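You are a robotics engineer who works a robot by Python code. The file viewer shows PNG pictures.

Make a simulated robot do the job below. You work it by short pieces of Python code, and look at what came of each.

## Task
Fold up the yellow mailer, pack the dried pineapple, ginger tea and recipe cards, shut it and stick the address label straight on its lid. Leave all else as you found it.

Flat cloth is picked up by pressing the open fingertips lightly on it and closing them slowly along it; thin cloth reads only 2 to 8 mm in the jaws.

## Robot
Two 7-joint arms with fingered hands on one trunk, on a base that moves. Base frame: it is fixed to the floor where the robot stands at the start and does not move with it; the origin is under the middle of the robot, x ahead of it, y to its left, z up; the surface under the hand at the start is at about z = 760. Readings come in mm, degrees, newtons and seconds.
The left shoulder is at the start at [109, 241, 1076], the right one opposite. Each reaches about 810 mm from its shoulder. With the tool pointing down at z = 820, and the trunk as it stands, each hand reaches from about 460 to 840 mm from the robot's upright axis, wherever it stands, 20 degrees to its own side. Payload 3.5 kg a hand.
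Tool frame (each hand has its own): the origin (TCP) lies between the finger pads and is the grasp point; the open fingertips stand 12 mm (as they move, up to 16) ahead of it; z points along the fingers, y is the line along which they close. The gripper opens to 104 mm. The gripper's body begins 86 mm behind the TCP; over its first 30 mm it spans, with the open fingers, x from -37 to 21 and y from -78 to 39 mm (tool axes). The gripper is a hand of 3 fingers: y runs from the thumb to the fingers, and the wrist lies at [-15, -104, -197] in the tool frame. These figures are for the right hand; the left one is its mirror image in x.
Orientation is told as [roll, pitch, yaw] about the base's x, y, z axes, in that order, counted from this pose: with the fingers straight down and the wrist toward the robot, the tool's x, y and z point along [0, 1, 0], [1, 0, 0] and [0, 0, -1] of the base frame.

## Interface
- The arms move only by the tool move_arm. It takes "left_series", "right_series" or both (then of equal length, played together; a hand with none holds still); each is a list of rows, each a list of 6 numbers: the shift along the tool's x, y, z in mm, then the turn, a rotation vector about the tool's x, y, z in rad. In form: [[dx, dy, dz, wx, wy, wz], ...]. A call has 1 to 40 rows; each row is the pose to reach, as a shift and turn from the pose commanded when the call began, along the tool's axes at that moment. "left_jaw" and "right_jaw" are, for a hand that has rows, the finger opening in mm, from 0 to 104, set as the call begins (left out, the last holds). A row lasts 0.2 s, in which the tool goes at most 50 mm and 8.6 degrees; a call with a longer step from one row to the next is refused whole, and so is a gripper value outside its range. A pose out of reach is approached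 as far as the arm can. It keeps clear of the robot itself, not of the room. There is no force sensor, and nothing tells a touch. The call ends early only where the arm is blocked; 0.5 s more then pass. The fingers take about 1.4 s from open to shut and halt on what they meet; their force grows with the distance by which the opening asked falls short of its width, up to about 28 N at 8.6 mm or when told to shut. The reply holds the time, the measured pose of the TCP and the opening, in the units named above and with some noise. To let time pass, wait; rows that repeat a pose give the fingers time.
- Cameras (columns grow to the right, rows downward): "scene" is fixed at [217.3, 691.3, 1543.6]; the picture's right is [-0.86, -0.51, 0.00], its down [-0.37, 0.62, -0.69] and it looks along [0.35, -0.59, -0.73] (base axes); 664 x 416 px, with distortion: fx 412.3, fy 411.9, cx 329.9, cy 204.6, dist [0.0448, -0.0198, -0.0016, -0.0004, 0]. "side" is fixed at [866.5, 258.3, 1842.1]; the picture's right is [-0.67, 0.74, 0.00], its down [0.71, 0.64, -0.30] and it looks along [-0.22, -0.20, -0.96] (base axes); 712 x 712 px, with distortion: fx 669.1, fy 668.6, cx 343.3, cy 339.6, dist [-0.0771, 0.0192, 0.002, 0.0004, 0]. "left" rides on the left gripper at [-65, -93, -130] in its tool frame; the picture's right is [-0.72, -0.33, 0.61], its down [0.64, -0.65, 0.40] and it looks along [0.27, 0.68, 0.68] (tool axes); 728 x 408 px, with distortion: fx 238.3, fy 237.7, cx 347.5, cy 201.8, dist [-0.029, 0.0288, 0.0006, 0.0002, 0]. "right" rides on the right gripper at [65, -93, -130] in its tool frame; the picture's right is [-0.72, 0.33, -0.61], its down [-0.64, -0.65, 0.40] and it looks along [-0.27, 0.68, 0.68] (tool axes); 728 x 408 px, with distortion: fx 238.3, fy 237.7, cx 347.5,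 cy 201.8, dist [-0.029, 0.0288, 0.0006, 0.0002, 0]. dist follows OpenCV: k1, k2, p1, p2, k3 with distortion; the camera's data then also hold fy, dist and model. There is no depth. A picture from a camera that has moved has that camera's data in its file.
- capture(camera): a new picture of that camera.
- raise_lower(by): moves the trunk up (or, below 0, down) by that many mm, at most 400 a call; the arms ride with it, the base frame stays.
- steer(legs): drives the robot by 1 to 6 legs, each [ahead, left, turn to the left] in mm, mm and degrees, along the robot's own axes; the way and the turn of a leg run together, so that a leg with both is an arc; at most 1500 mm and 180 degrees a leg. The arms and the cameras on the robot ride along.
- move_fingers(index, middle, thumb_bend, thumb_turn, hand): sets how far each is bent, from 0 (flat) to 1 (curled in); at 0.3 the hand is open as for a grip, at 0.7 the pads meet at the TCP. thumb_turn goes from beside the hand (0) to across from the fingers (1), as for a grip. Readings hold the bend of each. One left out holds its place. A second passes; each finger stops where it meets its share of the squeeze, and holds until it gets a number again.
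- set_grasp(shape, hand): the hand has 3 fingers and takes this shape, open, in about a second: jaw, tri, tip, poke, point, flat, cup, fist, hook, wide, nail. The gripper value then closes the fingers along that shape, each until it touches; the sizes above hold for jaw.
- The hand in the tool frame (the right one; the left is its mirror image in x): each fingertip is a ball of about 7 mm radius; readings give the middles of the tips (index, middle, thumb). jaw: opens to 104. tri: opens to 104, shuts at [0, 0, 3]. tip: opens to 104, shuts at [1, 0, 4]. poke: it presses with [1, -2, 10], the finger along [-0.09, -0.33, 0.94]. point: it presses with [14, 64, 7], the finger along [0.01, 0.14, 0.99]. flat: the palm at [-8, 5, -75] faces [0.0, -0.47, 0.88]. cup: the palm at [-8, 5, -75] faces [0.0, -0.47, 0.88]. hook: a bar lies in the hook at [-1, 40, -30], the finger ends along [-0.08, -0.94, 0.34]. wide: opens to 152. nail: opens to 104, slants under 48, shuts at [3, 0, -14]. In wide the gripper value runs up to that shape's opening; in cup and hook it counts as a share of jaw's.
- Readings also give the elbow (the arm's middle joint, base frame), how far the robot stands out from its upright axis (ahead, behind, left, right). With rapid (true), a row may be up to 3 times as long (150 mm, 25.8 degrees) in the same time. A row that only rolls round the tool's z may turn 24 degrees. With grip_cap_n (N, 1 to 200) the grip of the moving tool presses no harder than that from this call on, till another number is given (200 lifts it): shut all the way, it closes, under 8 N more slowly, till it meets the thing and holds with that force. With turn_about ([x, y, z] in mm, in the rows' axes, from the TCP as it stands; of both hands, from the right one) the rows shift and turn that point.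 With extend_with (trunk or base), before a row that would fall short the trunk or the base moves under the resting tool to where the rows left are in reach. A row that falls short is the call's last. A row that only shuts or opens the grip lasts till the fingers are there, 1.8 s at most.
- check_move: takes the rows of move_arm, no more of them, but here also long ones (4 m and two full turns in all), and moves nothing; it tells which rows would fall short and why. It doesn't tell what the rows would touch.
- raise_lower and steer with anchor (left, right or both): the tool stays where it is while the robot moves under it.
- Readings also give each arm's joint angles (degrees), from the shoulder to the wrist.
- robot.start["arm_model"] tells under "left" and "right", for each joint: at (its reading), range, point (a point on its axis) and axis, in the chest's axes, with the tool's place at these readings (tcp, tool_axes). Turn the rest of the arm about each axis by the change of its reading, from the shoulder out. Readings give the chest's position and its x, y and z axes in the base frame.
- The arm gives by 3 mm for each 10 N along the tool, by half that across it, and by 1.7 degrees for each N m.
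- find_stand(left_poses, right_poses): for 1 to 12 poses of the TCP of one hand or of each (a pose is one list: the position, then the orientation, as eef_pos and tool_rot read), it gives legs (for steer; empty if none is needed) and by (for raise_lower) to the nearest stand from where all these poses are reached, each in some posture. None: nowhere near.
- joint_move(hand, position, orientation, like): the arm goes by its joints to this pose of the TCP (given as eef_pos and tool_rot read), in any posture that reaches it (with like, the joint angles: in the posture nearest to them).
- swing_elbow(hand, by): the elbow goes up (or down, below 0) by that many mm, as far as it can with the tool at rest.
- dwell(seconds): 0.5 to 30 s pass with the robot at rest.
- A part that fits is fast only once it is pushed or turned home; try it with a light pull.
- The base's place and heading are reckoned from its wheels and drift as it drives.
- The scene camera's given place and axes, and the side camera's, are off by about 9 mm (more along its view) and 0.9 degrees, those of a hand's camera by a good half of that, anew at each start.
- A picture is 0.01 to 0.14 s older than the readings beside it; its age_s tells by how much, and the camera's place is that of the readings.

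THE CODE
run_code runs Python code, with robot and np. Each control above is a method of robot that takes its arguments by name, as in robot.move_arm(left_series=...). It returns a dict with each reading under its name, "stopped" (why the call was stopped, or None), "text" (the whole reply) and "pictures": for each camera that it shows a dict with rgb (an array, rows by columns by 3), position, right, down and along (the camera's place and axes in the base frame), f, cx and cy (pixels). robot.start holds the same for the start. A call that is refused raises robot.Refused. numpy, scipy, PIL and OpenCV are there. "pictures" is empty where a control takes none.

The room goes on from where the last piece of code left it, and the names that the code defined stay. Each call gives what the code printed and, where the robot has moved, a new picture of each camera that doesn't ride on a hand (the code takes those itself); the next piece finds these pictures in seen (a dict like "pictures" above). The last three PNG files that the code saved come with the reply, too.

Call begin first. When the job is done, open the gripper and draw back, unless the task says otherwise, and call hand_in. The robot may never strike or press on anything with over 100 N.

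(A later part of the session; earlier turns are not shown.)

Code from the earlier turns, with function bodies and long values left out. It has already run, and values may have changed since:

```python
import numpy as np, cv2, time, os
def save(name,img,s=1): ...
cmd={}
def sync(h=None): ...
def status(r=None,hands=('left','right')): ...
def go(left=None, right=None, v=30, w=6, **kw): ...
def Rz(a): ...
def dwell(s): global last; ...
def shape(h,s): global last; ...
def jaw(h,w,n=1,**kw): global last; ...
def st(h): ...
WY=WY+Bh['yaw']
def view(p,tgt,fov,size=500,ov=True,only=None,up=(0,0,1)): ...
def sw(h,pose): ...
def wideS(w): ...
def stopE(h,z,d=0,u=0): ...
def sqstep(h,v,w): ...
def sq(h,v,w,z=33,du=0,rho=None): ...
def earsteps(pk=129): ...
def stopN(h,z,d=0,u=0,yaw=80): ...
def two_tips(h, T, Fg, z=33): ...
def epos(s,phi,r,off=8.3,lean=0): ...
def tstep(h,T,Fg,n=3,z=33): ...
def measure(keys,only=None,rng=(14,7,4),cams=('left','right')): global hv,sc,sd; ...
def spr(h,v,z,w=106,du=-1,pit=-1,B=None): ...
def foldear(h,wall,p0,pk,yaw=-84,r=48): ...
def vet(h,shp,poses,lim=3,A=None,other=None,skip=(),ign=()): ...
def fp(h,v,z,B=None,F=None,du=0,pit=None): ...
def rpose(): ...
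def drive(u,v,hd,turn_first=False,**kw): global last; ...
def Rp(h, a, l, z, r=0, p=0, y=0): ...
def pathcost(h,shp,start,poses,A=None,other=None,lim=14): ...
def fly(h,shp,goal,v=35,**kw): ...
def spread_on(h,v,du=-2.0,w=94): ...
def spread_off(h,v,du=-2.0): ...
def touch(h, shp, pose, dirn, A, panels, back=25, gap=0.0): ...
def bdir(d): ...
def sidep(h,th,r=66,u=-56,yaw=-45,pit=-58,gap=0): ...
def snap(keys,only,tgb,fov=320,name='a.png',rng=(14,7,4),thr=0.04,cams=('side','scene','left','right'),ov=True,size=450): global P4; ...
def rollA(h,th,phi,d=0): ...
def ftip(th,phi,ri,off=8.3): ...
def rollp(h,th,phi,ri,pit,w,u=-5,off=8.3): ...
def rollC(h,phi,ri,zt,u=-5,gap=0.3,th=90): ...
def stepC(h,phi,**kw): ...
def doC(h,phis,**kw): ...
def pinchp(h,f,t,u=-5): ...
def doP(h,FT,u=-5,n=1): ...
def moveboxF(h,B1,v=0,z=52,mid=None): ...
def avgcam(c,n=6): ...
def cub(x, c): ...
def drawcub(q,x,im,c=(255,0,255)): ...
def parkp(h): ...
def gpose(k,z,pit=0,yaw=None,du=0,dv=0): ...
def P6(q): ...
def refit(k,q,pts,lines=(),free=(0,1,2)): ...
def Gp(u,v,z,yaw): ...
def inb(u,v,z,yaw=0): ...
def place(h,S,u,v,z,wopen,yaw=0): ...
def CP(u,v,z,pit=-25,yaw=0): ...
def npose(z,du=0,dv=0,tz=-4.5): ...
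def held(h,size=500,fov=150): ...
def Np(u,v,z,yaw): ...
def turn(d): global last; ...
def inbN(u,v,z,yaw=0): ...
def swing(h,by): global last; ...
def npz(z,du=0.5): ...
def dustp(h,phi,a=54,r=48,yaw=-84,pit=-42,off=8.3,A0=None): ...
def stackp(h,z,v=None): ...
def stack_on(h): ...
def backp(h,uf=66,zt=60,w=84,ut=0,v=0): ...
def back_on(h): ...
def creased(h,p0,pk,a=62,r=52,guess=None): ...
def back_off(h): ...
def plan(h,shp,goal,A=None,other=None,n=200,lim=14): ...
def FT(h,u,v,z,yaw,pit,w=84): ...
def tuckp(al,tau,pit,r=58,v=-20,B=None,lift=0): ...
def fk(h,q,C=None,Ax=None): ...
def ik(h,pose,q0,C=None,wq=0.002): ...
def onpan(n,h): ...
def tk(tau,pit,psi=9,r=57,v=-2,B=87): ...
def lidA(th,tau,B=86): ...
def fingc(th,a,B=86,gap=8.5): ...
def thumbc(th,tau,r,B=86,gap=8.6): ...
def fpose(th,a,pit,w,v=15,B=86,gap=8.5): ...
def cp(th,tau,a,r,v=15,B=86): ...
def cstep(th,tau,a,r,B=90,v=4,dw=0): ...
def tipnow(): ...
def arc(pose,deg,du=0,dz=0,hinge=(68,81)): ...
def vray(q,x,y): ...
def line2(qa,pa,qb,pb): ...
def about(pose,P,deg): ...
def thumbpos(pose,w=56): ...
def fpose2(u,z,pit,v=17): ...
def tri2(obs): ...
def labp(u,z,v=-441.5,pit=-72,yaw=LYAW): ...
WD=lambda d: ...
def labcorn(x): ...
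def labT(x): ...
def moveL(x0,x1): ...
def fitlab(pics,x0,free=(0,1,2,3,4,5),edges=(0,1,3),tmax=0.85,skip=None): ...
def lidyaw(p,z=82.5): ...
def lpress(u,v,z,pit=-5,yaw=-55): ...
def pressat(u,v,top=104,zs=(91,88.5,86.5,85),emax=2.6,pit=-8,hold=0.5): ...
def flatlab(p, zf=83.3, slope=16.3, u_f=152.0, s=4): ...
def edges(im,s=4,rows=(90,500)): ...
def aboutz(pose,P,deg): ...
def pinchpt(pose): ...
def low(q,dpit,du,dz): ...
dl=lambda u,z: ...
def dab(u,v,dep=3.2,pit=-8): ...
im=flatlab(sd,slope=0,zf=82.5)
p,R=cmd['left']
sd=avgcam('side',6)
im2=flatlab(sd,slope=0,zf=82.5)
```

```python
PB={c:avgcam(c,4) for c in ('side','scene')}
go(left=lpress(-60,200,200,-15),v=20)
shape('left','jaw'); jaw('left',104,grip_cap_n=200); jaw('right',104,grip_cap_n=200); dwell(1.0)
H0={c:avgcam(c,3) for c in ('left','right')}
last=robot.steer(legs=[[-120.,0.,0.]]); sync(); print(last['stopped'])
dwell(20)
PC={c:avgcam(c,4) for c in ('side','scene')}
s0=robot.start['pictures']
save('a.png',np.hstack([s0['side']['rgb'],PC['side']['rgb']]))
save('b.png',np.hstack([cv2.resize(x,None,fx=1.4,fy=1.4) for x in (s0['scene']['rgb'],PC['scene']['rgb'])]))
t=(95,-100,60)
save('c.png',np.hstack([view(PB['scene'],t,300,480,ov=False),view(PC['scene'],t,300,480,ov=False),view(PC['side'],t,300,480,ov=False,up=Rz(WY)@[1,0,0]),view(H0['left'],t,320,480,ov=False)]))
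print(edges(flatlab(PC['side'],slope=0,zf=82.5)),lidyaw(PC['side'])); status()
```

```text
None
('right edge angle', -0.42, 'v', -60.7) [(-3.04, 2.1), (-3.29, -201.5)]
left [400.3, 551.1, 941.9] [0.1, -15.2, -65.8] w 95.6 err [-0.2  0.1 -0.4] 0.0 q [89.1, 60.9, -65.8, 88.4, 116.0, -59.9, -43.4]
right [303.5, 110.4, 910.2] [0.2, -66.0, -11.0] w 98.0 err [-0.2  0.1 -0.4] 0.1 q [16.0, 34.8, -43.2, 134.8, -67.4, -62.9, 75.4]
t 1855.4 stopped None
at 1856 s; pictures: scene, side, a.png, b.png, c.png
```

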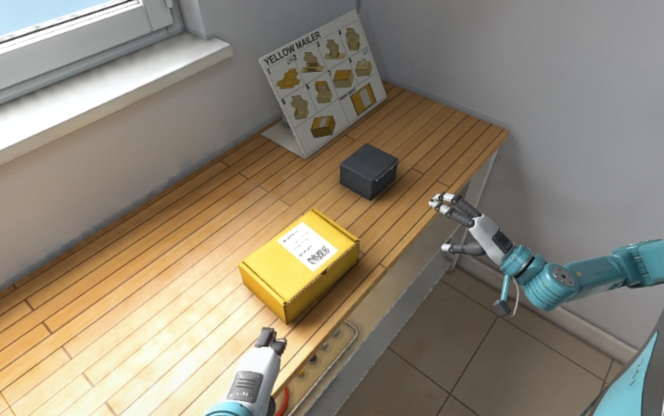

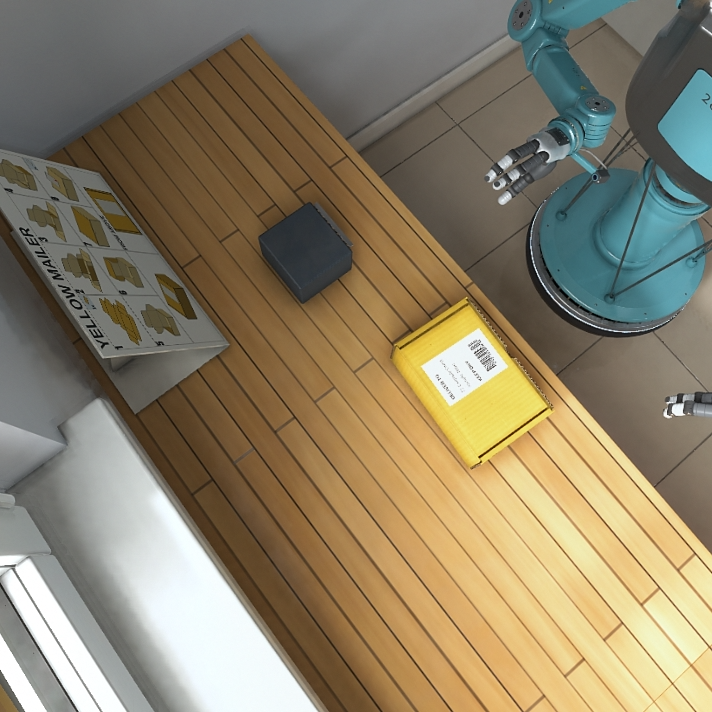

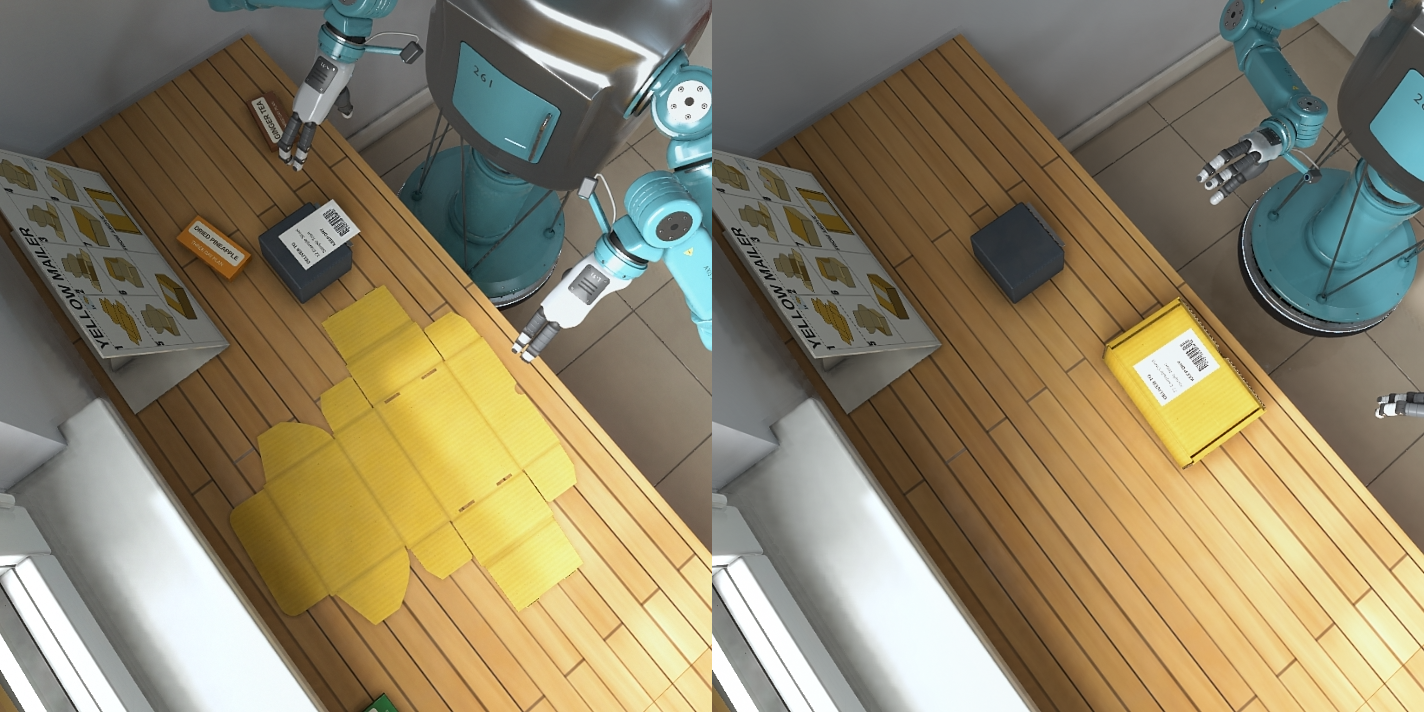

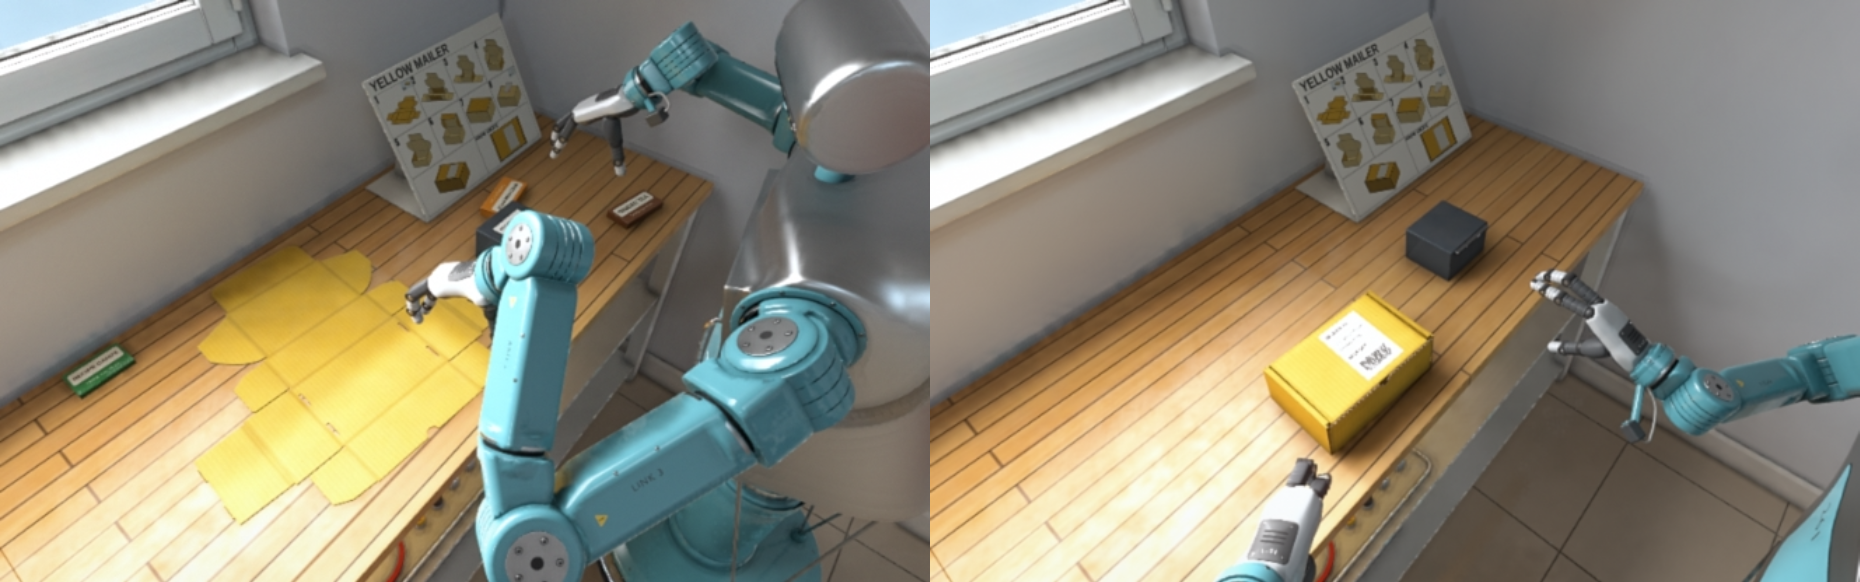

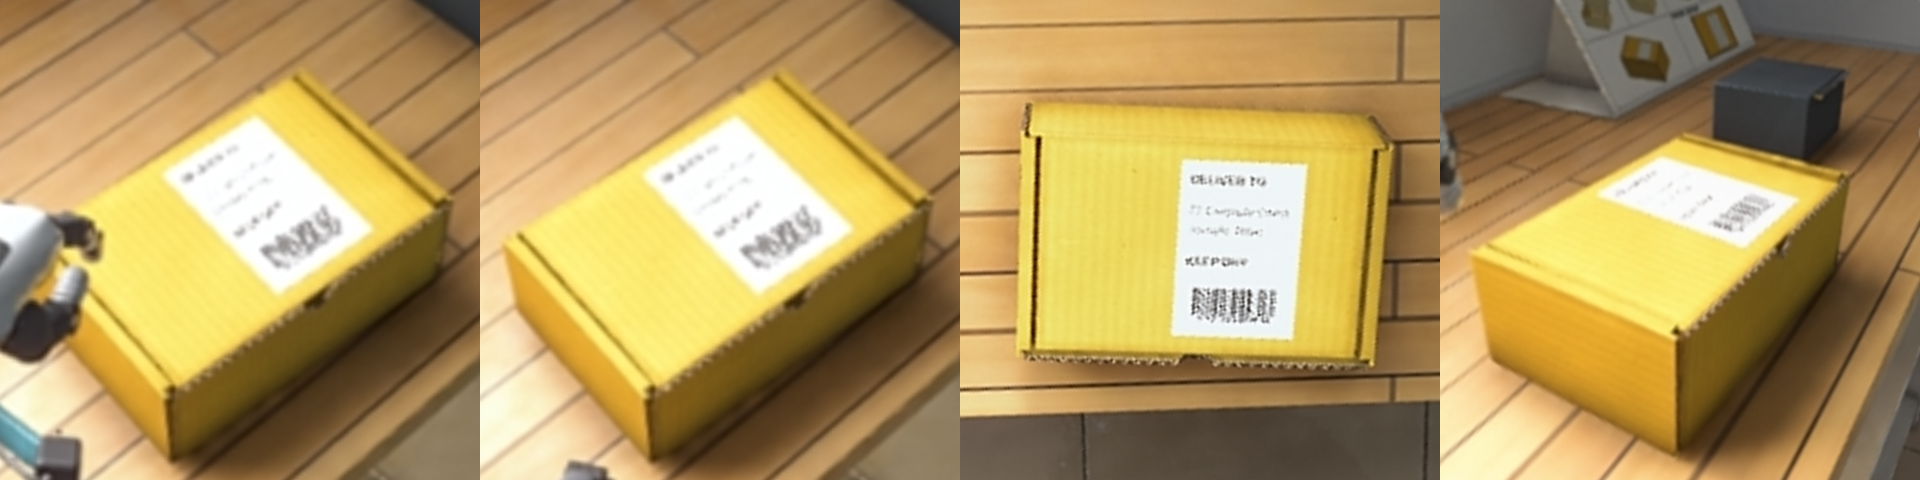

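Request:
hand_in()

```text
Handed in.
```

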